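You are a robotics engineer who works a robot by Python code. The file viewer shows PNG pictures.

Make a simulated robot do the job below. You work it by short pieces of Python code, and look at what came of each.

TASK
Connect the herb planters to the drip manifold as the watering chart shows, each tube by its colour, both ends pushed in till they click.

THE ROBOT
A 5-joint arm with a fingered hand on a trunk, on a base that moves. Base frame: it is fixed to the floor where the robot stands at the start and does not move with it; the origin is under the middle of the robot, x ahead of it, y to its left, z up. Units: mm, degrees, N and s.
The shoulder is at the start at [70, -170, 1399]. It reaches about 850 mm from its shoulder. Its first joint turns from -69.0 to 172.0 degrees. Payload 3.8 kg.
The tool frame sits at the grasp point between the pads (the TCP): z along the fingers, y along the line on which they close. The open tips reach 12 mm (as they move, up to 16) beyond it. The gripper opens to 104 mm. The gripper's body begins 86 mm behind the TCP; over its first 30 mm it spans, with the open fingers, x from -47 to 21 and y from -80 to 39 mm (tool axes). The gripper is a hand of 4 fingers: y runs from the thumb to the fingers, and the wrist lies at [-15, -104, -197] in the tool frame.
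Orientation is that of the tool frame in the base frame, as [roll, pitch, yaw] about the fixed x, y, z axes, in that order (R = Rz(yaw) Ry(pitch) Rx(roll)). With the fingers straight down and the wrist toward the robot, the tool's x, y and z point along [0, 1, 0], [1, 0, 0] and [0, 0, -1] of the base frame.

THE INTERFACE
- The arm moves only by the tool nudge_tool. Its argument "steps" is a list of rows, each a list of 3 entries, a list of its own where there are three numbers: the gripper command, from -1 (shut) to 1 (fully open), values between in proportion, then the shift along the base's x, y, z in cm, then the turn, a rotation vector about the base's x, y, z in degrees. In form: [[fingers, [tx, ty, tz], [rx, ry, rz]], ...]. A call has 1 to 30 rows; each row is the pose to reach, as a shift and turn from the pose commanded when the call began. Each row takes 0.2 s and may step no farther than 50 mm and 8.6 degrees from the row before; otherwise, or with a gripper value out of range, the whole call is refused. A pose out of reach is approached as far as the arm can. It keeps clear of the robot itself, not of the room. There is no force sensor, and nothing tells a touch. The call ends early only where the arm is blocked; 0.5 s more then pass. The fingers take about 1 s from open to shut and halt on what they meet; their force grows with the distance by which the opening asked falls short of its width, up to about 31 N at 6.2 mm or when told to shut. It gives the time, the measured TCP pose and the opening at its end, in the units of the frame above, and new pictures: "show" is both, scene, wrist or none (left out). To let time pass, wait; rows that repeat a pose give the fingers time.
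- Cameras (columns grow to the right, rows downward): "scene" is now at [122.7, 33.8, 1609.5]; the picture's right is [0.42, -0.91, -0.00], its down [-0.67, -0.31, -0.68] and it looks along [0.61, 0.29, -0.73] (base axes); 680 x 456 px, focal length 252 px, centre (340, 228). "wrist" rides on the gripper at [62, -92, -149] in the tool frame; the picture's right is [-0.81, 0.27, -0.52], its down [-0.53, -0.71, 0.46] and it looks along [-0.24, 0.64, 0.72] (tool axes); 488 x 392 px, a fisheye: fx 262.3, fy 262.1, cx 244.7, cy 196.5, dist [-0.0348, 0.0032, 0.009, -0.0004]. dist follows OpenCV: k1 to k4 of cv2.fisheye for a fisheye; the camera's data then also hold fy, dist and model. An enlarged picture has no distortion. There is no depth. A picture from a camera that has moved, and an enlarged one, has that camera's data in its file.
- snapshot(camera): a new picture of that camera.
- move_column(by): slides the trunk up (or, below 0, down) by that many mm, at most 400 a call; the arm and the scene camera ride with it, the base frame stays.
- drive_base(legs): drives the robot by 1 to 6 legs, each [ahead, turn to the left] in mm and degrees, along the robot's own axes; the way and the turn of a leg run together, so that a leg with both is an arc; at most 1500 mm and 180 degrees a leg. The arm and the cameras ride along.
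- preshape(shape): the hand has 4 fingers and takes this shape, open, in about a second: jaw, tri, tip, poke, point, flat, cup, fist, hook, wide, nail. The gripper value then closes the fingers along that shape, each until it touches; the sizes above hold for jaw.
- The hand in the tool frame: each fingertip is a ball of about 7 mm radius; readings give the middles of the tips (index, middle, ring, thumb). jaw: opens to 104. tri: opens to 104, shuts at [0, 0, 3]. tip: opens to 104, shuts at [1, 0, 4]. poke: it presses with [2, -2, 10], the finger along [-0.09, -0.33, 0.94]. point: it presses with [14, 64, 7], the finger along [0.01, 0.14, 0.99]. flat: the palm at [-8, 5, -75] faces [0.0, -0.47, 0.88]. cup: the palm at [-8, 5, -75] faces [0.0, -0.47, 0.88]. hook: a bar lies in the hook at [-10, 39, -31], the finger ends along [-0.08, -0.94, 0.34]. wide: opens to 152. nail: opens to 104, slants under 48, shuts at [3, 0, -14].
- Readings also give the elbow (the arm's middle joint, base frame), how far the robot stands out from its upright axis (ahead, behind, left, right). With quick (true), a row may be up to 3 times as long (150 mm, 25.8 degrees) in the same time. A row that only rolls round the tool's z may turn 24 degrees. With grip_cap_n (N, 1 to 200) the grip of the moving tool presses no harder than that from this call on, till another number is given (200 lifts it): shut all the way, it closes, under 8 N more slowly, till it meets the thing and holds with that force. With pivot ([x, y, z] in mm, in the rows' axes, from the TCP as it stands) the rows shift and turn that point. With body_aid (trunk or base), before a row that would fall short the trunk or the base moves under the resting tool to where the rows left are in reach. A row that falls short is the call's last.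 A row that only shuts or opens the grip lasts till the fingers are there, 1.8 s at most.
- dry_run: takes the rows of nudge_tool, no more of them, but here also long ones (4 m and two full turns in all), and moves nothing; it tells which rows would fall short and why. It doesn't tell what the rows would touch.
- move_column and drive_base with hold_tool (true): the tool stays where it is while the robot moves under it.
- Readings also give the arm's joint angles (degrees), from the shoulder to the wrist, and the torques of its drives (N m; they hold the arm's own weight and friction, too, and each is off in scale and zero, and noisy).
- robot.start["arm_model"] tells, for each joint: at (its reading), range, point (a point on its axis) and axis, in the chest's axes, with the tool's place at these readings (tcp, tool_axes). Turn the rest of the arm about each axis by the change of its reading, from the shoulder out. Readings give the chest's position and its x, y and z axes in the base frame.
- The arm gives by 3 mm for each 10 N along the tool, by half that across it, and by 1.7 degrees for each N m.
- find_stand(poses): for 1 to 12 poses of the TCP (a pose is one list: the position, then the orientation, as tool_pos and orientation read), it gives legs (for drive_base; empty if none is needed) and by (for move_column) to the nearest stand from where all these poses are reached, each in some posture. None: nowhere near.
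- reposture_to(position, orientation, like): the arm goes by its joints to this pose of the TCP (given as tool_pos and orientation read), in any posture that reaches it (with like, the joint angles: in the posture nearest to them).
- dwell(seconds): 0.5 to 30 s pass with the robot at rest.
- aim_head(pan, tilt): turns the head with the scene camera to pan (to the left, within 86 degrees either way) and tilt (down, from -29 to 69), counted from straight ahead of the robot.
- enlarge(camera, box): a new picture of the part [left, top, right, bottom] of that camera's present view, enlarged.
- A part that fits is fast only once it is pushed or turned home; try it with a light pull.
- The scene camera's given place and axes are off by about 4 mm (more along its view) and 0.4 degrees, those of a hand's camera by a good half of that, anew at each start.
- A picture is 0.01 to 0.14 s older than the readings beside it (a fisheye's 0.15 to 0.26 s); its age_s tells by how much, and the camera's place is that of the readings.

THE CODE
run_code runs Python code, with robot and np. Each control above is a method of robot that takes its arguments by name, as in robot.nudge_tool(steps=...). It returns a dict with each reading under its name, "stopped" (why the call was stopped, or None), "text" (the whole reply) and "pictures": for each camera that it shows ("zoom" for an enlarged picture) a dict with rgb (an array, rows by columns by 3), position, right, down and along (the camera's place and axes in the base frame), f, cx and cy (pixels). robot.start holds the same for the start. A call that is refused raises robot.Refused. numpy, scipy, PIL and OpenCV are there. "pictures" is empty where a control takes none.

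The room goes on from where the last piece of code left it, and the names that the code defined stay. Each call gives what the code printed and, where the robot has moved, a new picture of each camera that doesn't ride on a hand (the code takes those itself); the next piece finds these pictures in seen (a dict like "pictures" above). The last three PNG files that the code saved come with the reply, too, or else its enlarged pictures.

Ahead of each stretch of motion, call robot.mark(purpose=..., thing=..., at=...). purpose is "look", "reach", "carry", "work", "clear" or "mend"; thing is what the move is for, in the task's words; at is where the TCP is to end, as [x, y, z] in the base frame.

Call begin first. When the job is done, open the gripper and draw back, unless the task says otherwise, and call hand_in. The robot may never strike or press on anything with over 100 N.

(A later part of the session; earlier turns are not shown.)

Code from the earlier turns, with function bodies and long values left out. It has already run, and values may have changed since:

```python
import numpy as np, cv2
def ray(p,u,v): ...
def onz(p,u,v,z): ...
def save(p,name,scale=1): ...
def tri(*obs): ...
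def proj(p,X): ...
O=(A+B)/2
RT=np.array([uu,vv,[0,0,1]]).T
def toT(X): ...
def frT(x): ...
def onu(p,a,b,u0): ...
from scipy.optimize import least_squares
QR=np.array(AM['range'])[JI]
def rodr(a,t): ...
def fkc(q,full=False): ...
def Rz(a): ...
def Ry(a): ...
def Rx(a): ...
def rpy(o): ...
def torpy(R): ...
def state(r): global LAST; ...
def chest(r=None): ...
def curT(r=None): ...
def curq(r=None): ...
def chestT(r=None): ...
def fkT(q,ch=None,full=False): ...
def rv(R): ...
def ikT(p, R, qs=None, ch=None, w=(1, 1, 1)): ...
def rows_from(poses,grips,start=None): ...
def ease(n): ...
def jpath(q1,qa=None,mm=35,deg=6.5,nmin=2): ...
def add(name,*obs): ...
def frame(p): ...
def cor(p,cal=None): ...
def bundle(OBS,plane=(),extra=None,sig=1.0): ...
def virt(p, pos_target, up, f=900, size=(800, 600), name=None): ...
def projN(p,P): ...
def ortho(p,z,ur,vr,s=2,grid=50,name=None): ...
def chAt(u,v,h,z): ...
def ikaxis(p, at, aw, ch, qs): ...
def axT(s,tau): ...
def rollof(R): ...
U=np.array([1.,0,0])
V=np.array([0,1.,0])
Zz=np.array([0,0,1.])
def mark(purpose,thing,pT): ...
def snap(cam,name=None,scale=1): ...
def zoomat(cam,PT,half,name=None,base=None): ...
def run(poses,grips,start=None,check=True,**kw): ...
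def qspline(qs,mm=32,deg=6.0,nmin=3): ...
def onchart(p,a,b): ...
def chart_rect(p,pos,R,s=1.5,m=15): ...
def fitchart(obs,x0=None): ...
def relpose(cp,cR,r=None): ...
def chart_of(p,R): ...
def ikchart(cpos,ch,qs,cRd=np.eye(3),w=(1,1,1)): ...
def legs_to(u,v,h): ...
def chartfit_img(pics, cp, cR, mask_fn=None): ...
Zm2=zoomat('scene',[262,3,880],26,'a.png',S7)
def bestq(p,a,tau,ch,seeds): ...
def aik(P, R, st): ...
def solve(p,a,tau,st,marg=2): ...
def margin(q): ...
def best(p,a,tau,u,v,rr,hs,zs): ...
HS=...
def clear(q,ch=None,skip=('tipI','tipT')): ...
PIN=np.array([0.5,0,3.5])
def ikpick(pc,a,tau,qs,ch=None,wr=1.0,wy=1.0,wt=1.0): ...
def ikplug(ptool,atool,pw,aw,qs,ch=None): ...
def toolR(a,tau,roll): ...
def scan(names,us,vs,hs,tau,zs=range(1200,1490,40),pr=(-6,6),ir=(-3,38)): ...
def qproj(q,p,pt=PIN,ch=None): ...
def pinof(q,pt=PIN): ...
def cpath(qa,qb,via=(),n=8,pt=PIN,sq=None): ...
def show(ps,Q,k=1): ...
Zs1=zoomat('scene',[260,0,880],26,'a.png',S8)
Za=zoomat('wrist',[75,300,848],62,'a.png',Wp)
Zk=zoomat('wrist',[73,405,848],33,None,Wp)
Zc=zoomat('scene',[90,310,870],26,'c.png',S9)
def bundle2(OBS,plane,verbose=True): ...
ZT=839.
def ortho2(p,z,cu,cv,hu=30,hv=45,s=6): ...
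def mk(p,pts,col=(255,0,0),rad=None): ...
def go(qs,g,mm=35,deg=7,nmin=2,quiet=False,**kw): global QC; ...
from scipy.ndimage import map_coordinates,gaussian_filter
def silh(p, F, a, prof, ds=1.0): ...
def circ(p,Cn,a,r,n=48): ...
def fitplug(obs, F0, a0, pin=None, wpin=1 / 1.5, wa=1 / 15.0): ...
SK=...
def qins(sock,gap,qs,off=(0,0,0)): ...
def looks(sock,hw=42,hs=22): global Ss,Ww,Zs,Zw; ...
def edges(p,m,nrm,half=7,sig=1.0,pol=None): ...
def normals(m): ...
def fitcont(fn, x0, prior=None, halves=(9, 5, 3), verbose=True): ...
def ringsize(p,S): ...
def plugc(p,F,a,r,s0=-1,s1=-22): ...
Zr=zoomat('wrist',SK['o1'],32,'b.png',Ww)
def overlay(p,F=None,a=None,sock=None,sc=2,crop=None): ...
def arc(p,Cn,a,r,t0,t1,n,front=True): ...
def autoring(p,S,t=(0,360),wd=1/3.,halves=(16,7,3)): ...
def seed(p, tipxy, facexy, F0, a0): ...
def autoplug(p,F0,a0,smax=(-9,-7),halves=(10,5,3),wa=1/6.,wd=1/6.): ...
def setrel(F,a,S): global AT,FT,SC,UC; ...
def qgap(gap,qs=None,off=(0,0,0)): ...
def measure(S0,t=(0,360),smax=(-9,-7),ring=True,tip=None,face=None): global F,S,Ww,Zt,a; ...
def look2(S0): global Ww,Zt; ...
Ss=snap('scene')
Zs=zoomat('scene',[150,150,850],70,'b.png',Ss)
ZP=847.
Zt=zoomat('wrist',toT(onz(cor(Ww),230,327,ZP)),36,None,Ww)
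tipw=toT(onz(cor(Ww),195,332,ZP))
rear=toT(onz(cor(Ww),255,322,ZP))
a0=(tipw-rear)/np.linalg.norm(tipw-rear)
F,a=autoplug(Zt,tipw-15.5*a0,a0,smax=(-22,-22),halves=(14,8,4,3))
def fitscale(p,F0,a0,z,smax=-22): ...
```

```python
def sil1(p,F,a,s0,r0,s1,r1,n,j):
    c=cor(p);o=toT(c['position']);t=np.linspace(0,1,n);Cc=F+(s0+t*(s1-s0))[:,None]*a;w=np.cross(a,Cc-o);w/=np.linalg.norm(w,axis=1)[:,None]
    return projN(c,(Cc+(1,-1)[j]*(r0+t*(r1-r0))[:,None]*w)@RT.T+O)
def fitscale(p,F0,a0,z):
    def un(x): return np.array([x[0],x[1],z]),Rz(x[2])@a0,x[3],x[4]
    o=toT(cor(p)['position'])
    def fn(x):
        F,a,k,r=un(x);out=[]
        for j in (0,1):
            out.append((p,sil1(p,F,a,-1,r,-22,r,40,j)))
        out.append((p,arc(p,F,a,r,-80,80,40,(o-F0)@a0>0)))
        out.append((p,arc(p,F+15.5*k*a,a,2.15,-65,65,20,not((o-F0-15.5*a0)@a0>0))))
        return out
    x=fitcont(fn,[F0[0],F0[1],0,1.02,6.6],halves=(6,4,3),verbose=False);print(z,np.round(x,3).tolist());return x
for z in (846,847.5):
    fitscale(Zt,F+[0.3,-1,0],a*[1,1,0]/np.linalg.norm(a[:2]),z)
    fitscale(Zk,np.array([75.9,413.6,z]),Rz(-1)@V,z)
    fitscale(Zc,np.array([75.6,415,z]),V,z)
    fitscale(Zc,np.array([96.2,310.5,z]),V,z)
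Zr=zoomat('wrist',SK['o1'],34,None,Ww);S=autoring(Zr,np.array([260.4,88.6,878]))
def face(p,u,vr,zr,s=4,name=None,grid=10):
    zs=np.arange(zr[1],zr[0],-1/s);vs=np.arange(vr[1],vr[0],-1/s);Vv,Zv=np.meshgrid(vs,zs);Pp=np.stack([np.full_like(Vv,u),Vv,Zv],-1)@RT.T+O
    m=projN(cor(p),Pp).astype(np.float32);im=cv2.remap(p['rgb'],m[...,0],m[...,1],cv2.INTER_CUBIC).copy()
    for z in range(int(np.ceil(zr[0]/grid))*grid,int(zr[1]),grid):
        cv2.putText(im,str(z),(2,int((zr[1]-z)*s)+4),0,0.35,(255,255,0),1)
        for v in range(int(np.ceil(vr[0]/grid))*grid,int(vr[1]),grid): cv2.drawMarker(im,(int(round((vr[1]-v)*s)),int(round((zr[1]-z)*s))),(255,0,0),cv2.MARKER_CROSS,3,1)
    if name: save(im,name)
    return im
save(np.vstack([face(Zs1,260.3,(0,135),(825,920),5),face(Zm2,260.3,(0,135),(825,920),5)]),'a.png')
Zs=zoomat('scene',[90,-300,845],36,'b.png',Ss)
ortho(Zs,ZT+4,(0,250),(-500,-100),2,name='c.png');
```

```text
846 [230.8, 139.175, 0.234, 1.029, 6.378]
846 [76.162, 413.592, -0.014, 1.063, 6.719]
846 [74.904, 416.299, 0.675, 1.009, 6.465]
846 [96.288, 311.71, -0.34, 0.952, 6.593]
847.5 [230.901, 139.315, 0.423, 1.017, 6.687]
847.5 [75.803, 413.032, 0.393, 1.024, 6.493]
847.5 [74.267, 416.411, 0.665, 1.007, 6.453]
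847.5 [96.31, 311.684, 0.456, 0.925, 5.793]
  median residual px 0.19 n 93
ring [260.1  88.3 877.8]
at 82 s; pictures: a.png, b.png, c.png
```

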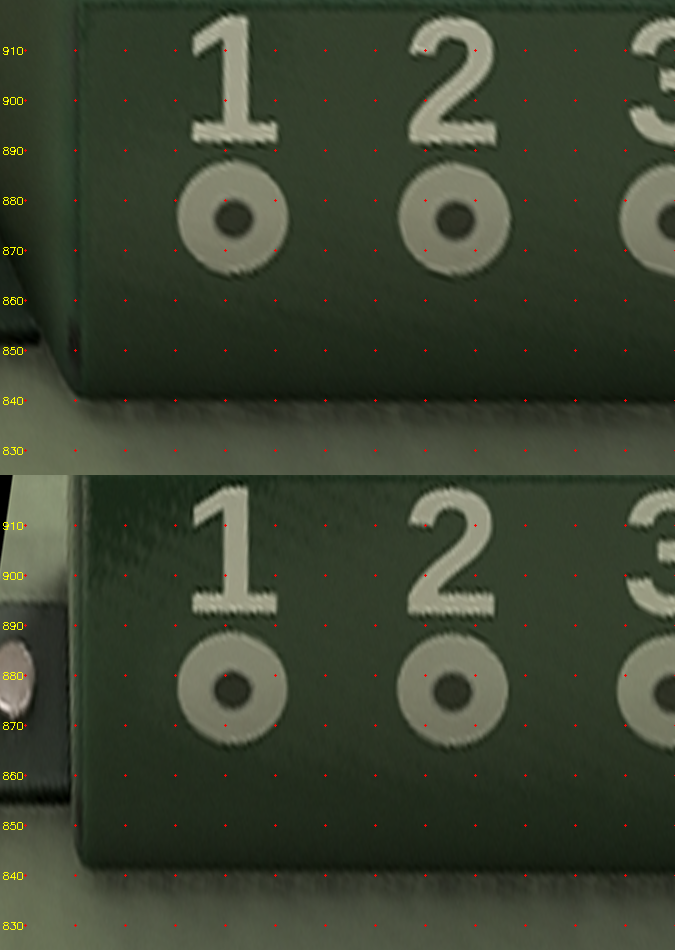

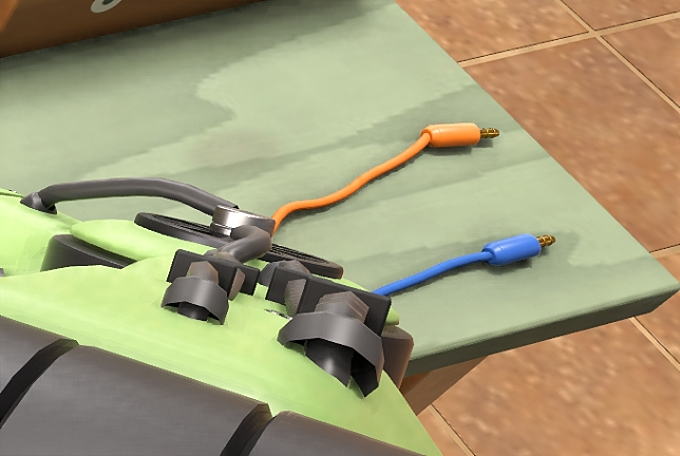

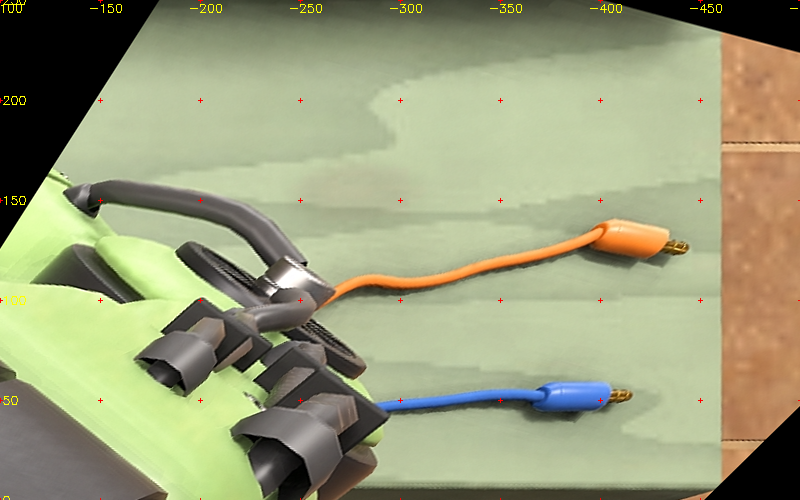

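```python
RP=6.66;LB=15.7
PROF_P=[(0,RP),(-23.9,RP),(-27.5,4.4)];PROF_B=[(LB,2.2),(12.0,3.07),(11.99,2.55),(7.95,3.07),(7.94,2.65),(3.5,3.0),(0,3.07)]
c,C=chestT();HC=C.T@(toT(Ss['position'])-c);print(HC,Ss['position'])
def vis(q,ch,Pt):
    cam=ch[0]+ch[1]@HC;P,R,pts=fkT(q,ch,True);sp=[(P+R@np.array(c_,float),r,n) for c_,r,n in HS]
    for t in np.linspace(0,1,9): sp.append((pts[2]+t*(pts[3]-pts[2]),58-8*t,'fore'));sp.append((pts[1]+t*(pts[2]-pts[1]),85-25*t,'upper'))
    d=(Pt-cam)/np.linalg.norm(Pt-cam)
    return min((round(float(np.linalg.norm(np.cross(d,c_-cam))-r),1),n) for c_,r,n in sp)
AT=axT(1,22);FT=np.array([2,0.3,3.])+17*AT
for h in (35,25,15,5,-5,-15,-25):
  for z in (1410,):
    ch=(np.array([c[0],c[1],z]),Rz(h))
    q,e=ikplug(FT+LB*AT,AT,SK['o1']-[3,0,0],U,np.array([0,25,60,-70,120.]),ch)
    qk,e1,e2=ikpick(F-17*a,a*[1,1,0],22,q,ch)
    print(h,z,q,e,'roll',round(rollof(fkT(q,ch)[1])),vis(q,ch,SK['o1']-[3,0,0]),vis(q,ch,SK['o1']-[17,0,0]),'| pick',qk,e2)
```

```text
[100.9 -59.7 207.3] [  97.4  487.6 1616.7]
35 1410 [-16.2  47.4  75.6 -73.2 139.3] 0.0 roll -7 (-24.5, 'fore') (-29.3, 'fore') | pick [-28.4  50.5  79.5 -44.6 130. ] [-0.7  0.   0.5]
25 1410 [ -3.8  41.2  74.9 -70.6 125.7] 0.0 roll 1 (-38.6, 'wrist') (-40.4, 'fore') | pick [-12.8  41.6  78.4 -47.8 108.3] [-0. -0.  0.]
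15 1410 [  8.3  32.8  71.2 -68.7 112.2] 0.0 roll 9 (-36.3, 'fore') (-31.5, 'fore') | pick [  0.3  31.7  75.  -48.6  89.1] [1.8 0.8 0.1]
5 1410 [ 19.3  23.6  64.5 -66.8 100.5] 0.0 roll 16 (-15.9, 'fore') (-18.2, 'fore') | pick [ 10.7  21.8  69.6 -47.   73.1] [3.7 2.4 1.2]
-5 1410 [ 29.6  14.3  54.1 -64.   91.2] 0.0 roll 23 (-3.3, 'th2') (-8.0, 'th2') | pick [ 18.9  12.   62.2 -43.3  59.7] [4.9 4.3 3. ]
-15 1410 [ 40.9   5.4  36.6 -57.8  84.2] 0.0 roll 29 (0.7, 'th2') (-4.7, 'th') | pick [ 26.    2.7  52.4 -37.7  48.5] [5.2 6.  5.1]
-25 1410 [ 53.9  -3.   10.6 -44.4  80.2] 12.61 roll 33 (5.8, 'th2') (-0.5, 'th') | pick [ 33.5  -5.9  37.9 -29.5  39.4] [4.8 7.4 7.1]
at 82 s; pictures: none, as the robot has not moved
```

```python
o=toT(cor(Zt)['position']);Fo=o+(F-o)*(848.3-o[2])/(F[2]-o[2]);ao=a*[1,1,0]/np.linalg.norm(a[:2]);print(Fo,ao)
ZtOld=Zt
pc=Fo-15*ao;pc[2]=848
mark('mend','orange tube, left end',pc)
r=robot.preshape(shape='nail');state(r);print(r['fingertips'])
QC=curq()
qk,e1,e2=ikpick(pc,ao,20,QC);print(qk,e2)
qp,e1,e2=ikpick(pc+[0,0,22],ao,20,qk);print(qp,e2)
r=go([qp],lambda n:np.linspace(0.5,-0.5,n),mm=16,deg=6,grip_cap_n=6)
r=robot.dwell(seconds=0.6);state(r);print(r['fingertips'])
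Ww=snap('wrist');Zt=zoomat('wrist',pc+[0,0,12],55,'a.png',Ww);Ss=snap('scene');Zs=zoomat('scene',pc+[0,0,20],26,'b.png',Ss)
```

```text
[230.7 139.4 848.3] [ 0.9  0.5 -0. ]
stopped None | TCP(T) [231.6  87.3 881.8] rpy(T) [175.1 -27.2   2.7] w 96.4 | base [-372.1  461.8] 35.4 chestz 1409.4 q [-19.2  49.   75.7 -67.3 145.8] t 82.7
[[0.4, 55.8, 2.1], [-8.3, -3.7, -48.4], [-24.9, -7.1, -56.0], [-0.5, -55.0, 2.2]]
[-27.2  49.8  78.3 -45.8 127.8] [-1.5  0.1  0.9]
[-31.3  53.5  83.6 -48.4 132.7] [-2.5  0.3  1.7]
7 rows; least clearance (19.4, 'idx', 'man') at row 3 [227.  109.9 876.2]
stopped None | TCP(T) [216.8 131.3 872.6] rpy(T) [177.2 -21.5  31.9] w 28.7 | base [-372.1  461.8] 35.4 chestz 1409.4 q [-31.4  53.6  83.6 -48.2 132.5] t 84.9
  off aim [ 0.6  0.2 -0.5] [-0.2  0.1  0.3] torques [1.92, 12.33, 1.34, 0.0, 0.13]
stopped None | TCP(T) [216.5 131.3 872.1] rpy(T) [177.2 -21.6  31.7] w 25.1 | base [-372.1  461.8] 35.4 chestz 1409.4 q [-31.2  53.5  83.5 -48.3 132.3] t 85.5
[[2.0, 20.4, -12.7], [-9.1, -4.0, -46.8], [-24.9, -7.1, -56.0], [1.8, -21.1, -15.2]]
at 86 s; pictures: scene, a.png, b.png
```

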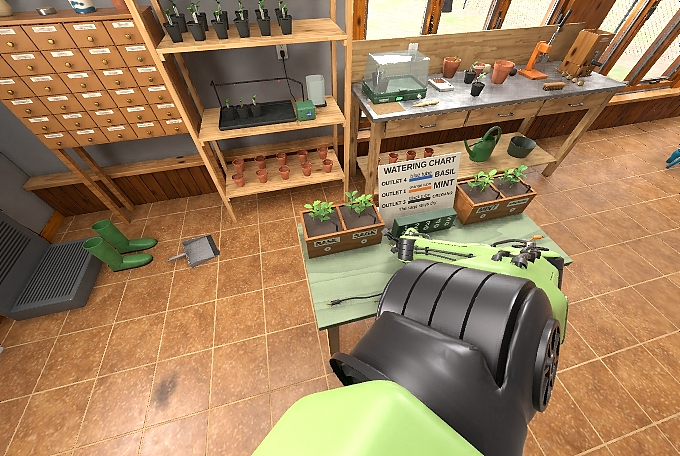

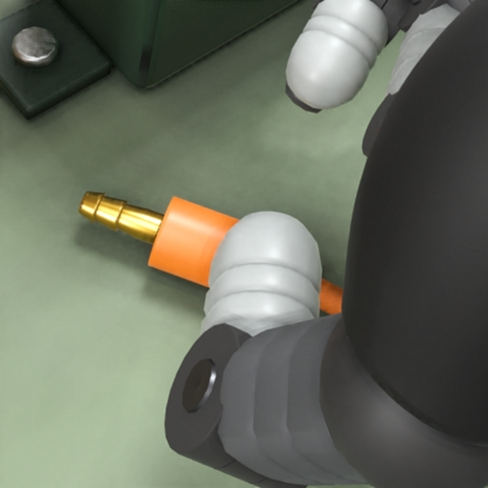

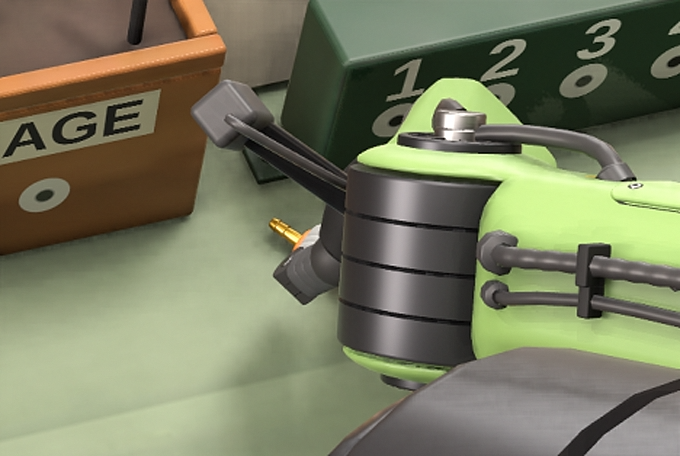

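```python
import matplotlib
matplotlib.use('Agg')
import matplotlib.pyplot as plt
def cross_profile(p,F,a,s0,s1,w=10):
    c=cor(p);o=toT(c['position']);ss=np.linspace(s0,s1,25);t=np.arange(-w,w+.001,0.04);out=[]
    for s in ss:
        Cc=F+s*a;wv=np.cross(a,Cc-o);wv/=np.linalg.norm(wv);m=projN(c,(Cc+t[:,None]*wv)@RT.T+O)
        out.append(np.stack([map_coordinates(p['rgb'][...,k].astype(float),[m[:,1],m[:,0]],order=3,mode='nearest') for k in range(3)],-1))
    return t,np.mean(out,0)
fig,ax=plt.subplots(3,2,figsize=(12,10))
z=848.3
cases=[('blue Za',Za,np.array([44.6,266,z]),V,-2,-12),('black Zk',Zk,np.array([75.5,413,z]),V,-3,-20),('orange Za',Za,np.array([95.6,310,z]),V,-1.5,-5),('orange old',ZtOld,Fo,ao,-2,-21),('orange new',Zt,Fo,ao,-1.5,-7),('orange scene',Zc,np.array([95.3,311,z]),V,-3,-20)]
for A_,(n,p,F_,a_,s0,s1) in zip(ax.ravel(),cases):
    t,pr=cross_profile(p,F_,a_,s0,s1)
    for k,cc in enumerate('rgb'): A_.plot(t,pr[:,k],cc)
    g=np.linalg.norm(np.gradient(gaussian_filter(pr,(3,0)),axis=0),axis=1);A_.plot(t,g*20,'k')
    i=np.argmax(g*(t<-4.5));j=np.argmax(g*(t>4.5));A_.set_title('%s %.2f %.2f r=%.2f'%(n,t[i],t[j],(t[j]-t[i])/2));A_.grid()
plt.tight_layout();plt.savefig('a.png',dpi=80);plt.close()
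```

```text
Traceback (most recent call last):
  File "code76", line 2, in <module>
    import matplotlib
ModuleNotFoundError: No module named 'matplotlib'
at 86 s; pictures: none, as the robot has not moved
```

```python
def cross_profile(p,F,a,s0,s1,w=10):
    c=cor(p);o=toT(c['position']);ss=np.linspace(s0,s1,25);t=np.arange(-w,w+.001,0.04);out=[]
    for s in ss:
        Cc=F+s*a;wv=np.cross(a,Cc-o);wv/=np.linalg.norm(wv);m=projN(c,(Cc+t[:,None]*wv)@RT.T+O)
        out.append(np.stack([map_coordinates(p['rgb'][...,k].astype(float),[m[:,1],m[:,0]],order=3,mode='nearest') for k in range(3)],-1))
    return t,np.mean(out,0)
def plotprof(n,t,pr):
    im=np.full((270,501,3),255,np.uint8)
    for x in range(0,501,25): cv2.line(im,(x,0),(x,270),(225,225,225),1)
    g=np.linalg.norm(np.gradient(gaussian_filter(pr,(3,0)),axis=0),axis=1)
    for y,col in ((pr[:,0],(255,0,0)),(pr[:,1],(0,160,0)),(pr[:,2],(0,0,255)),(g*12,(0,0,0))):
        cv2.polylines(im,[np.stack([np.arange(len(t)),265-y],1).astype(np.int32)],False,col,1)
    i=np.argmax(g*(t<-4.5));j=np.argmax(g*(t>4.5));cv2.putText(im,'%s %.2f %.2f r=%.2f'%(n,t[i],t[j],(t[j]-t[i])/2),(100,14),0,0.5,(0,0,0),1);return im
z=848.3
cases=[('blue Za',Za,np.array([44.6,266,z]),V,-2,-12),('black Zk',Zk,np.array([75.5,413,z]),V,-3,-20),('orange Za',Za,np.array([95.6,310,z]),V,-1.5,-5),('orange old',ZtOld,Fo,ao,-2,-21),('orange new',Zt,Fo,ao,-1.5,-7),('orange scene',Zc,np.array([95.3,311,z]),V,-3,-20)]
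ims=[plotprof(n,*cross_profile(p,F_,a_,s0,s1)) for n,p,F_,a_,s0,s1 in cases]
save(np.vstack([np.hstack(ims[i:i+2]) for i in (0,2,4)]),'a.png')
```

```text
at 86 s; pictures: a.png
```

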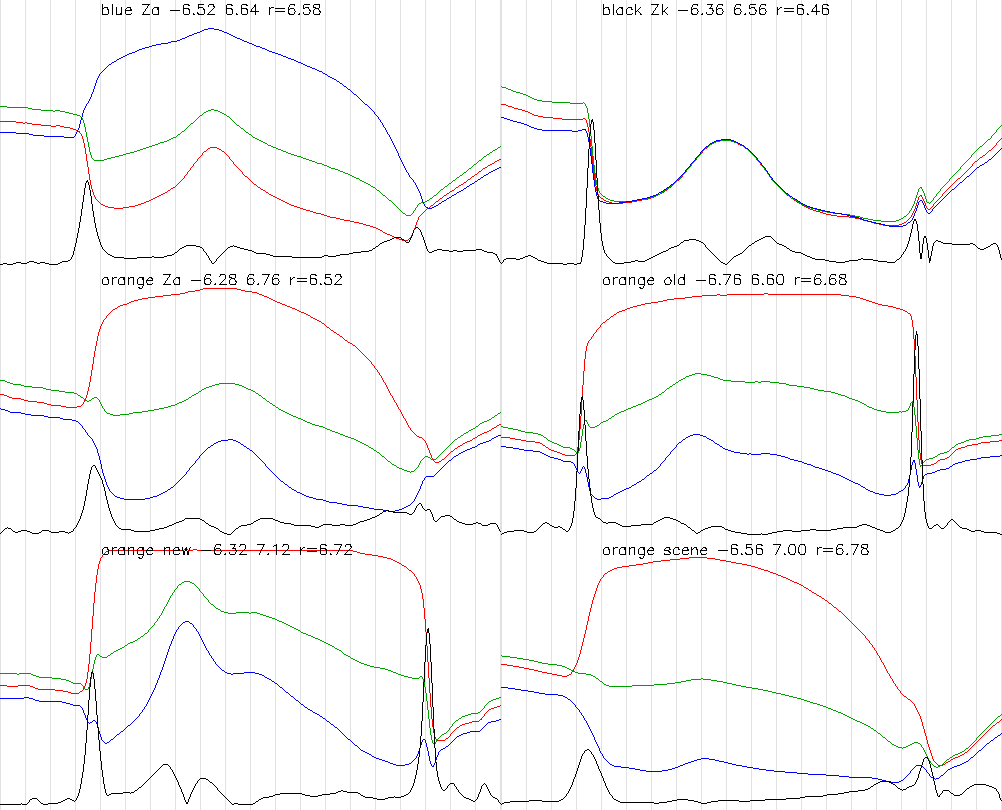

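```python
RP=6.69;LB=15.8
PROF_P=[(0,RP),(-24,RP),(-27.6,4.4)];PROF_B=[(LB,2.2),(12.05,3.08),(12.04,2.56),(8.0,3.08),(7.99,2.66),(3.5,3.0),(0,3.08)]
def edges(p,m,nrm,half=7,sig=1.0):
    im=p.get('_h')
    if im is None: im=p['_h']=np.stack([gaussian_filter(p['rgb'][...,k]/255.,sig) for k in range(3)],-1)
    t=np.arange(-half,half+.01,.25);xy=m[:,None,:]+t[None,:,None]*nrm[:,None,:]
    pr=np.stack([map_coordinates(im[...,k],[xy[...,1],xy[...,0]],order=1,mode='nearest') for k in range(3)],-1)
    pr=gaussian_filter(pr,(1.5,2,0))
    g=np.linalg.norm(np.gradient(pr,axis=1),axis=-1)*np.exp(-(t/(1.5*half))**2)
    i=np.clip(np.argmax(g,1),1,len(t)-2);k=np.arange(len(m));a,b,c_=g[k,i-1],g[k,i],g[k,i+1]
    off=t[i]+.25*np.clip(0.5*(a-c_)/np.minimum(a-2*b+c_,-1e-12),-1,1)
    H,W_=im.shape[:2];ok=(m[:,0]>half)&(m[:,0]<W_-half)&(m[:,1]>half)&(m[:,1]<H-half)&(np.abs(off)<half-0.6)
    return m+off[:,None]*nrm,ok
def autoplug(p,F0,a0,smax=(-9,-7),halves=(10,5,3),wa=1/6.,wd=1/6.,flat=None):
    e1=np.cross(a0,Zz);e1/=np.linalg.norm(e1);e2=np.cross(a0,e1);o=toT(cor(p)['position']);dv=(F0-o)/np.linalg.norm(F0-o)
    def un(x):
        a=a0+np.radians(x[3])*e1+np.radians(x[4])*e2;return x[:3],a/np.linalg.norm(a)
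    def fn(x):
        F,a=un(x);out=[]
        for k in (0,1):
            out.append((p,sil1(p,F,a,-0.8,RP,smax[k],RP,50,k)))
            out.append((p,sil1(p,F,a,15.2,2.34,12.6,2.95,9,k)))
            out.append((p,sil1(p,F,a,11.2,2.67,8.6,3.0,9,k)))
        out.append((p,arc(p,F,a,RP,-80,80,50,True)))
        out.append((p,arc(p,F+LB*a,a,2.2,-65,65,20,not((o-F0-LB*a0)@a0>0))))
        return out
    x=fitcont(fn,np.r_[F0,0,0],prior=lambda x:np.r_[x[3]*wa,x[4]*wa,((x[:3]-F0)@dv)*wd],halves=halves);F,a=un(x)
    print('plug face',F,'axis',np.round(a,3).tolist());return F,a
def seed(p,tipxy,facexy,F0,a0):
    o,d1=ray(cor(p),*tipxy);_,d2=ray(cor(p),*facexy);o=toT(o);d1=RT.T@d1;d2=RT.T@d2
    F=o+d2*np.linalg.norm(F0-o);T=o+d1*((F+LB*a0-o)@d1);a=(T-F)/np.linalg.norm(T-F);return F,a
def setrel(F,a,S):
    global FT,AT,SC,UC
    P,R=curT();FT=R.T@(F-P);AT=R.T@a
    Pc,Rc=fkT(QC);SC=Pc+Rc@(R.T@(S-P));UC=Rc@R.T@U
    print('in tool',FT,np.round(AT,3).tolist(),'tip to socket',S-(F+LB*a))
def qgap(gap,qs=None,off=(0,0,0)):
    q,e=ikplug(FT+LB*AT,AT,SC-gap*UC+np.array(off,float),UC,QC if qs is None else qs)
    if e>0.3: print('IK miss',e)
    return q
autoplug(ZtOld,Fo,ao,smax=(-22,-22));F,a=autoplug(Zt,Fo,ao,smax=(-7,-7));autoring(Zr,S)
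Fo=F.copy();pc=Fo-15*ao;pc[2]=848.2;print(pc)
r=robot.preshape(shape='tip');state(r)
qk,e1,e2=ikpick(pc,ao,24,QC);print(qk,e2)
qa,_,_=ikpick(pc+[0,0,16],ao,23,qk)
r=go([qa],lambda n:np.linspace(0,-0.55,n),nmin=4,grip_cap_n=12)
r=go([qk],-0.55,mm=6);print(r['fingertips'])
r=robot.dwell(seconds=0.5)
Ww=snap('wrist');Zt=zoomat('wrist',pc+5*ao,36,'a.png',Ww)
```

```text
median residual px 0.08 n 209
plug face [230.7 139.3 847.8] axis [0.863, 0.505, -0.029]
  median residual px 0.06 n 209
plug face [230.1 139.6 848.3] axis [0.865, 0.501, -0.017]
  median residual px 0.25 n 93
ring [259.9  88.6 878.4]
[217.2 132.  848.2]
stopped None | TCP(T) [216.6 131.4 872.2] rpy(T) [177.2 -21.6  31.7] w 94.6 | base [-372.1  461.8] 35.4 chestz 1409.4 q [-31.2  53.5  83.5 -48.3 132.3] t 86.4
[-28.8  50.5  78.  -42.  131.6] [ 0.3 -0.  -0.2]
4 rows; least clearance (23.2, 'idx2', 'man') at row 0 [216.1 131.1 871.8]
stopped None | TCP(T) [216.2 130.5 866.9] rpy(T) [179.2 -23.4  30.7] w 24.5 | base [-372.1  461.8] 35.4 chestz 1409.4 q [-31.3  53.   81.9 -45.  134.1] t 88.7
  off aim [ 0.6 -0.6 -0.3] [-0.   0.2 -0. ] torques [1.51, 13.18, 1.31, -0.01, 0.12]
4 rows; least clearance (10.3, 'ringk', 'table') at row 3 [215.6 131.1 851.2]
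stopped None | TCP(T) [215.9 131.1 852.7] rpy(T) [-179.9  -23.5   30.4] w 25.3 | base [-372.1  461.8] 35.4 chestz 1409.5 q [-28.8  50.5  78.2 -42.3 131.3] t 89.9
  off aim [0.4 0.1 1.5] [-0.3  0.1  0.1] torques [0.86, 10.83, 1.77, 0.07, -0.02]
[[0.0, 19.3, 3.0], [-8.0, -3.8, -48.2], [-24.6, -7.1, -54.8], [0.3, -19.4, 3.7]]
at 90 s; pictures: scene, a.png
```

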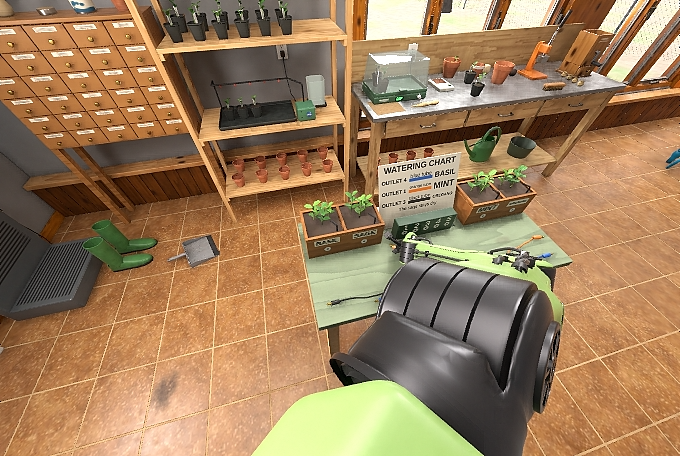

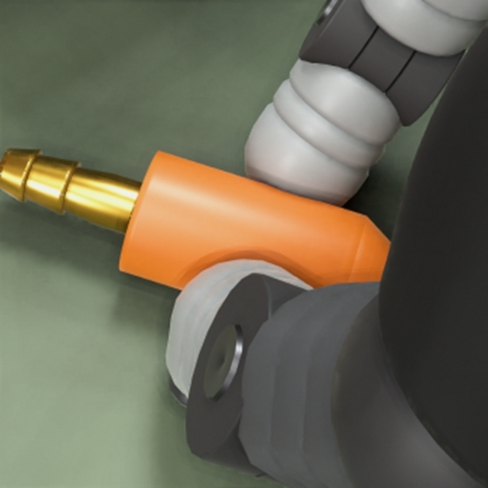

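```python
state(r);print(r['fingertips'],r['joint torques'])
P,R=curT();tips=[P+R@np.array(t) for t in LAST['fingertips']]
F,a=autoplug(Zt,*seed(Zt,(0,170),(139,211),Fo,ao))
print(R.T@(F-P),R.T@a)
save(mk(Zt,[tips[0],tips[3]],rad=7),'b.png')
```

```text
stopped None | TCP(T) [216.5 131.1 852.2] rpy(T) [-179.9  -23.5   30.4] w 21.6 | base [-372.1  461.8] 35.4 chestz 1409.4 q [-28.7  50.4  78.1 -42.3 131.3] t 90.4
[[-0.8, 16.0, 2.6], [-8.0, -3.8, -48.2], [-24.6, -7.1, -55.9], [0.6, -17.3, 2.4]] [0.39, 11.27, 0.27, 1.54, -0.01, -0.05, 0.01]
  median residual px 0.07 n 209
plug face [230.6 142.5 849.3] axis [0.851, 0.525, -0.013]
[15.3 -2.7  9.9] [ 0.9 -0.   0.4]
at 90 s; pictures: b.png
```

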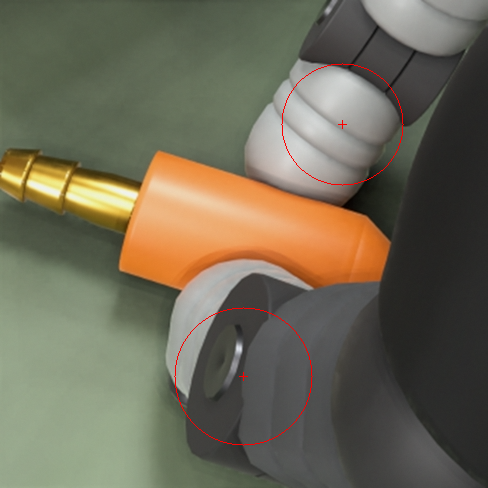

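```python
ims=[]
for i in range(4):
    r=robot.dwell(seconds=0.5);LAST=r;print(r['width'],r['fingertips'][0],r['fingertips'][3],toT(r['tool_pos']))
    Ww=snap('wrist');Zt=zoomat('wrist',pc+5*ao,36,None,Ww);P,R=curT();tips=[P+R@np.array(t) for t in LAST['fingertips']];ims.append(mk(Zt,[tips[0],tips[3]],rad=7))
save(np.vstack([np.hstack(ims[:2]),np.hstack(ims[2:])]),'a.png')
```

```text
23.4 [-0.1, 19.5, 3.2] [0.1, -21.2, 3.4] [215.9 131.4 852.8]
23.6 [-0.5, 22.5, 4.7] [1.4, -20.0, 4.2] [216.1 132.4 852. ]
23.2 [0.3, 21.2, 5.4] [-0.3, -20.5, 2.4] [216.8 131.3 851.9]
26.5 [0.3, 18.0, 4.1] [-0.3, -20.5, 2.4] [217.1 131.6 852.4]
at 92 s; pictures: scene, a.png
```

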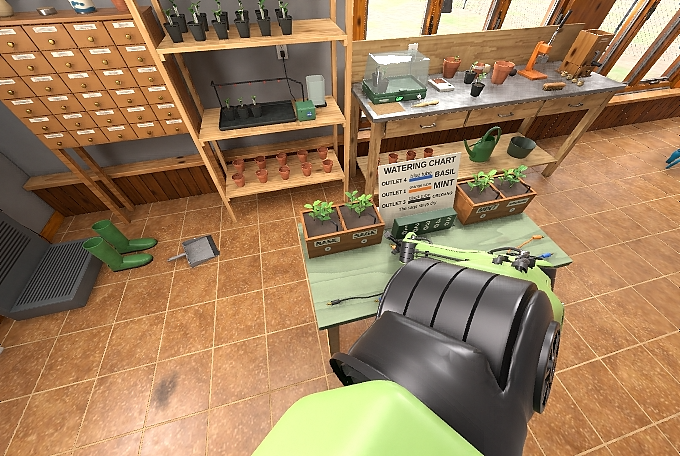

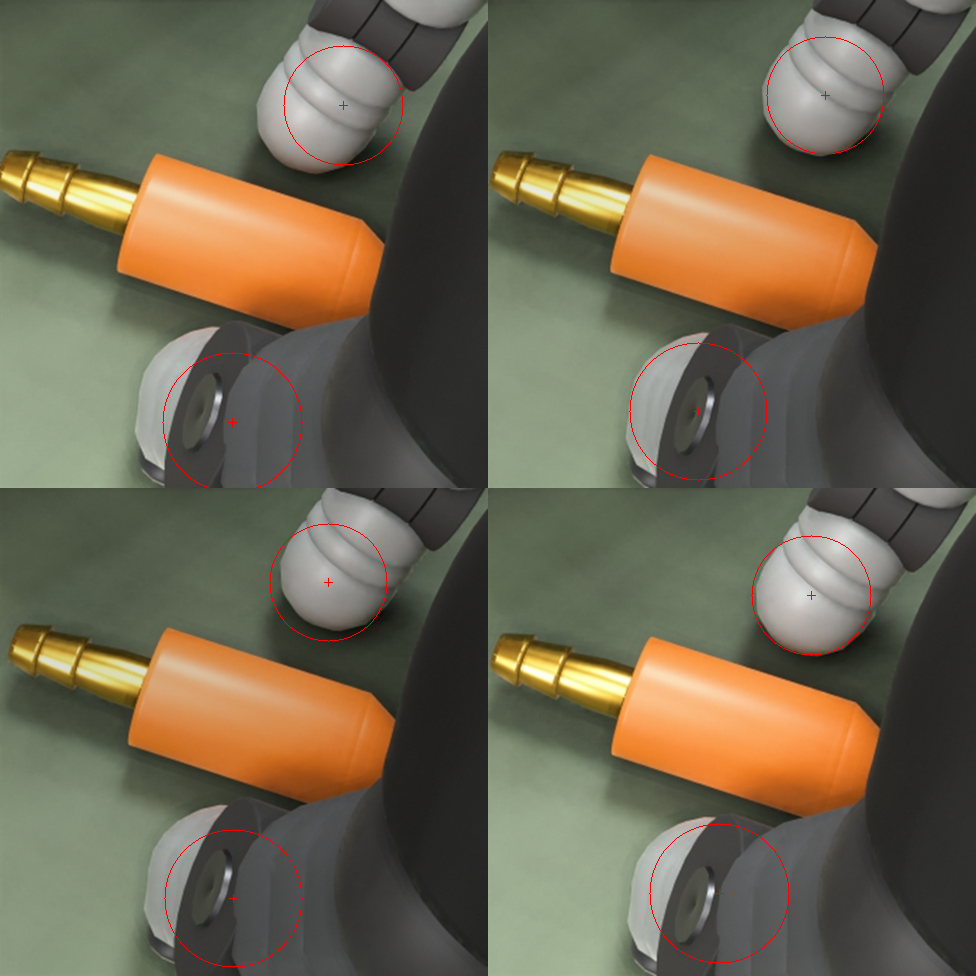

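```python
r=robot.nudge_tool(steps=[[-1,[0,0,0],[0,0,0]]],grip_cap_n=12);state(r);print(r['fingertips'])
r=robot.dwell(seconds=0.5);state(r);print(r['fingertips'])
Ww=snap('wrist');Zt=zoomat('wrist',pc+9*ao,36,'b.png',Ww);P,R=curT()
F,a=autoplug(Zt,F,a,halves=(16,9,5,3));print(R.T@(F-P),np.round(R.T@a,3).tolist());save(overlay(Zt,F,a,crop=(0,80,488,420)),'a.png')
```

```text
stopped None | TCP(T) [215.  133.9 853.6] rpy(T) [-179.7  -23.8   30.4] w 24.7 | base [-372.1  461.8] 35.4 chestz 1409.4 q [-28.9  50.5  78.5 -42.3 131.7] t 97.6
[[-0.2, 18.8, 4.2], [-8.3, -3.7, -46.7], [-24.6, -7.1, -55.9], [0.7, -19.2, 3.0]]
stopped None | TCP(T) [215.2 133.8 853.5] rpy(T) [-179.7  -23.8   30.4] w 25.5 | base [-372.1  461.8] 35.4 chestz 1409.3 q [-28.9  50.5  78.4 -42.2 131.6] t 98.2
[[-0.2, 18.8, 4.2], [-8.3, -3.7, -46.7], [-24.6, -7.1, -55.9], [0.0, -20.9, 4.0]]
  median residual px 0.08 n 209
plug face [231.5 141.5 847.5] axis [0.86, 0.511, -0.017]
[14.   1.8 12.7] [0.908, -0.003, 0.419]
at 98 s; pictures: scene, b.png, a.png
```

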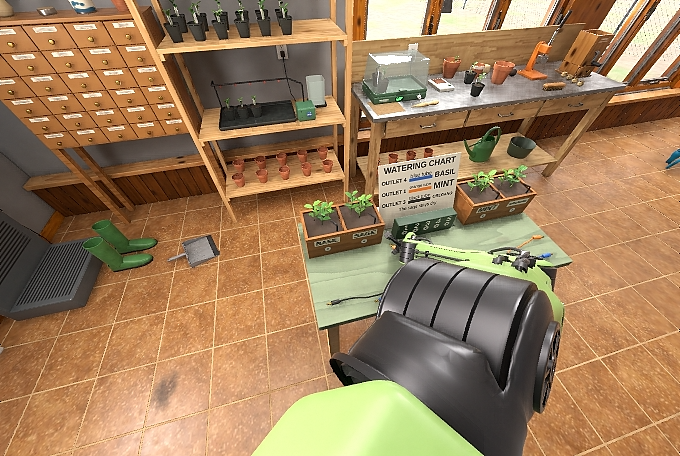

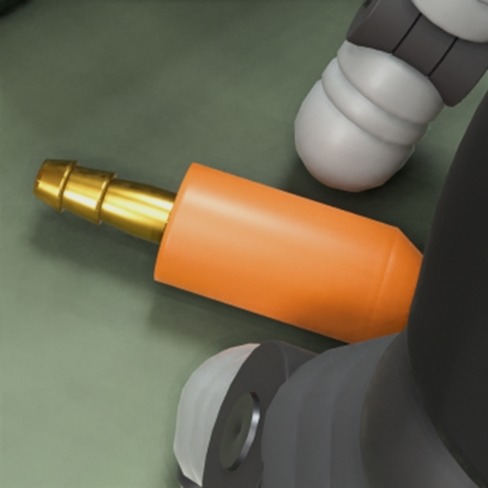

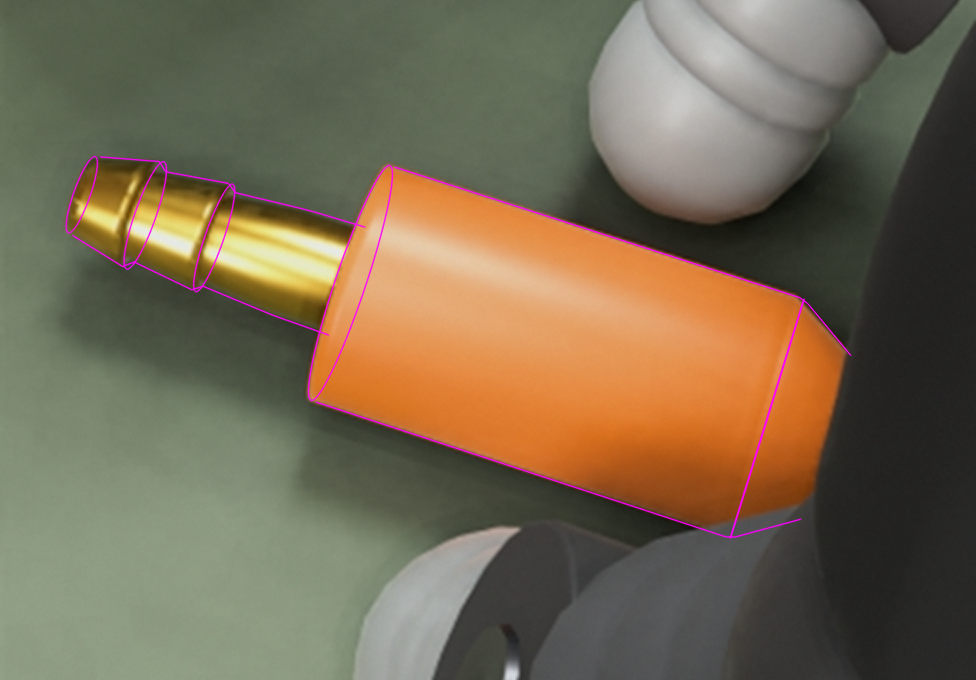

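```python
pc=F-15.5*a;pc[2]=850.0;print(pc)
q1,_,_=ikpick(pc,ao,24,QC)
r=go([q1],-1,nmin=2);print(r['fingertips'])
r=robot.dwell(seconds=0.8);state(r);print(r['fingertips'])
Ww=snap('wrist');Zt=zoomat('wrist',pc+9*ao,36,'b.png',Ww);P,R=curT()
F,a=autoplug(Zt,F,a,halves=(16,9,5,3));print(R.T@(F-P),np.round(R.T@a,3).tolist());save(overlay(Zt,F,a,crop=(0,80,488,420)),'a.png')
```

```text
[218.2 133.5 850. ]
2 rows; least clearance (11.6, 'ringk', 'table') at row 0 [215.8 132.3 852.4]
stopped None | TCP(T) [216.6 133.8 853.8] rpy(T) [-179.8  -23.8   30.4] w 25.3 | base [-372.1  461.8] 35.4 chestz 1410.2 q [-28.9  50.6  78.5 -42.4 131.7] t 100.9
  off aim [0.  1.2 0.8] [-0.   0.1  0.2] torques [0.46, 9.49, 1.49, -0.17, -0.21]
[[-0.2, 18.8, 4.2], [-8.3, -3.7, -46.7], [-24.6, -7.1, -55.9], [-0.6, -20.1, 2.7]]
stopped None | TCP(T) [216.9 134.  853.2] rpy(T) [-179.7  -23.9   30.4] w 26.6 | base [-372.1  461.8] 35.4 chestz 1410.3 q [-28.8  50.6  78.3 -42.1 131.7] t 101.8
[[-0.2, 18.8, 4.2], [-8.3, -3.7, -46.7], [-24.6, -7.1, -55.9], [-0.9, -20.3, 3.5]]
  median residual px 0.08 n 209
plug face [230.3 141.2 848.6] axis [0.86, 0.51, -0.016]
[12.   0.6 10.4] [0.907, -0.003, 0.42]
at 102 s; pictures: scene, b.png, a.png
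```

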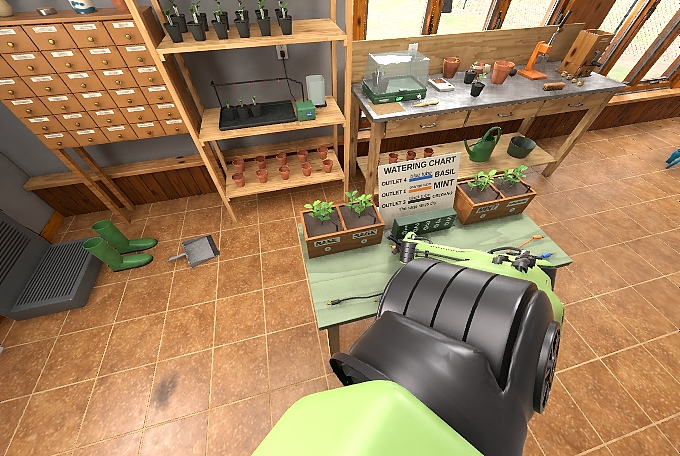

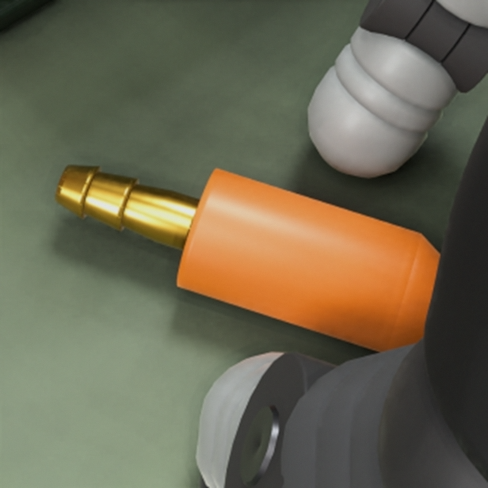

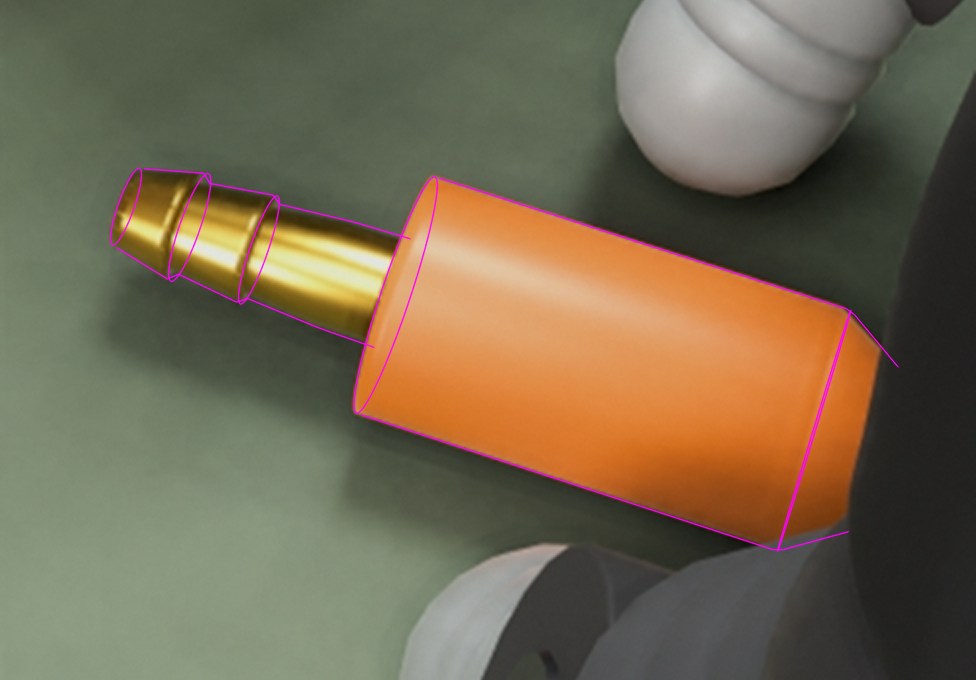

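```python
def ikpick(pc,a,tau,qs,ch=None,wr=1.0,wy=1.0,wt=1.0,roll=0):
    ch=ch or chestT();Rd=toolR(a,tau,roll);y0=np.cross(-Zz,a)
    def f(q):
        P,Q=fkT(q,ch);e=rv(Q@Rd.T);return np.r_[(P+Q@PIN-pc)*10,wr*(e@a),wy*e[2],wt*(e@y0)]
    s=least_squares(f,np.clip(qs,QR[:,0]+1.1,QR[:,1]-1.1),bounds=(QR[:,0]+1,QR[:,1]-1));return s.x,s.fun[:3]/10,s.fun[3:]/[wr,wy,wt]
pc=F-15.5*a;pc[2]=850.6;print(pc)
q1,e1,e2=ikpick(pc,ao,24,QC,roll=2,wr=2);print(q1,e2,rollof(fkT(q1)[1]))
r=go([q1],-1,nmin=2,grip_cap_n=20);print(r['fingertips'])
r=robot.dwell(seconds=0.8);state(r);print(r['fingertips'],r['joint torques'])
Ww=snap('wrist');Zt=zoomat('wrist',pc+9*ao,36,'b.png',Ww);P,R=curT()
F,a=autoplug(Zt,F,a,halves=(16,9,5,3));print(R.T@(F-P),np.round(R.T@a,3).tolist());save(overlay(Zt,F,a,crop=(0,80,488,420)),'a.png')
```

```text
[217.  133.3 850.6]
[-29.8  51.   78.  -39.7 133.9] [-0.5  0.1  1.5] 1.485498509113002
2 rows; least clearance (11.2, 'ringk', 'table') at row 1 [215.3 132.2 853.5]
stopped None | TCP(T) [215.1 132.2 852.1] rpy(T) [-178.3  -25.4   29.9] w 24.1 | base [-372.1  461.8] 35.4 chestz 1410.2 q [-30.   51.   78.1 -39.7 133.8] t 104.7
  off aim [-0.2 -0.1 -1.4] [-0.   0.1  0.2] torques [0.64, 11.89, 1.18, 0.1, 0.01]
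[[-0.6, 18.4, 3.1], [-8.3, -3.7, -46.7], [-24.6, -7.1, -55.9], [0.1, -18.7, 3.4]]
stopped None | TCP(T) [216.2 132.2 853.1] rpy(T) [-178.6  -25.3   30. ] w 19.5 | base [-372.1  461.8] 35.4 chestz 1410.3 q [-29.8  51.1  78.1 -39.9 133.7] t 105.5
[[0.3, 17.6, 4.6], [-7.5, -4.6, -48.4], [-24.6, -7.1, -55.9], [0.8, -20.0, 3.3]] [1.31, 11.79, 0.31, 1.81, 0.01, 0.06, -0.07]
  median residual px 0.07 n 209
plug face [230.6 142.4 848.6] axis [0.859, 0.512, -0.013]
[14.  -1.3 11.6] [0.898, -0.003, 0.44]
at 106 s; pictures: scene, b.png, a.png
```

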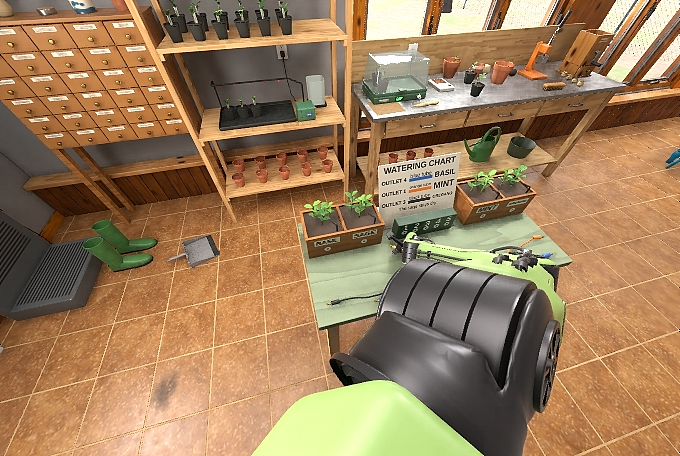

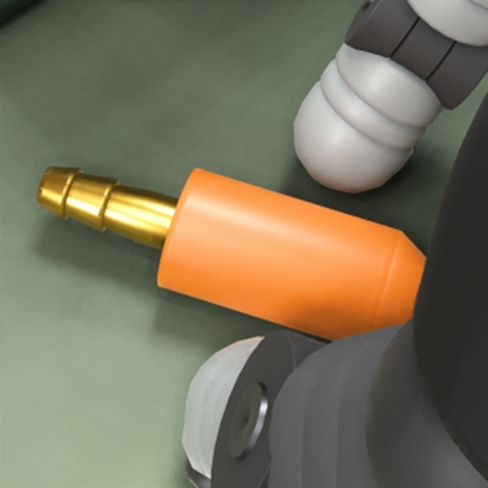

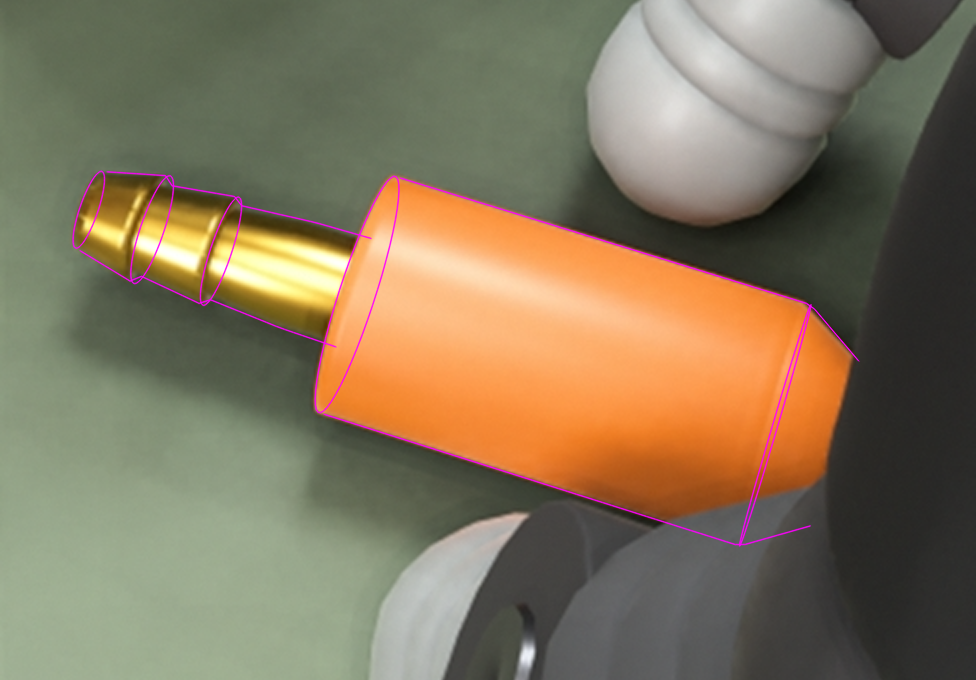

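```python
pc=F-15.5*a;pc[2]=850.6
q2,e1,e2=ikpick(pc+[0,0,3.5],ao,24,QC,roll=2,wr=2)
r=go([q2],-0.55,nmin=2,grip_cap_n=12);print(r['fingertips'])
r=robot.nudge_tool(steps=[[-0.7,[0,0,0],[0,0,0]]]);state(r);print(r['fingertips'])
r=robot.dwell(seconds=0.5);state(r);print(r['fingertips'],r['joint torques'])
Ww=snap('wrist');Zt=zoomat('wrist',pc+9*ao,36,'b.png',Ww);P,R=curT()
F,a=autoplug(Zt,F,a,halves=(16,9,5,3));print(R.T@(F-P),np.round(R.T@a,3).tolist())
```

```text
2 rows; least clearance (12.9, 'ringk', 'table') at row 0 [215.4 132.8 855.4]
stopped None | TCP(T) [216.8 133.9 853.7] rpy(T) [-178.6  -25.4   30. ] w 21.9 | base [-372.1  461.8] 35.4 chestz 1410.0 q [-30.1  51.3  78.7 -40.2 134. ] t 107.3
  off aim [ 1.1  0.5 -3.3] [-0.3  0.2  0.1] torques [1.59, 13.14, 1.69, 0.0, 0.15]
[[0.0, 18.7, 4.8], [-7.5, -4.6, -48.4], [-24.6, -7.1, -55.9], [0.8, -20.0, 3.3]]
stopped None | TCP(T) [216.9 133.9 853.8] rpy(T) [-178.6  -25.4   30. ] w 13.9 | base [-372.1  461.8] 35.4 chestz 1410.0 q [-30.1  51.3  78.7 -40.2 134. ] t 107.9
[[-0.2, 15.4, 3.6], [-7.5, -4.6, -48.4], [-24.6, -7.1, -55.9], [-0.4, -16.0, 2.8]]
stopped None | TCP(T) [217.  133.9 853.8] rpy(T) [-178.6  -25.4   30. ] w 13.8 | base [-372.1  461.8] 35.4 chestz 1410.0 q [-30.1  51.3  78.7 -40.2 134. ] t 108.4
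[[-0.2, 15.4, 3.6], [-7.5, -4.6, -48.4], [-24.6, -7.1, -55.9], [-0.4, -16.0, 2.8]] [1.62, 12.42, 0.23, 1.73, -0.04, 0.07, 0.13]
  median residual px 0.09 n 209
plug face [229.9 140.9 846.8] axis [0.86, 0.51, -0.017]
[10.4  0.7 12.6] [0.896, -0.0, 0.444]
at 108 s; pictures: scene, b.png
```

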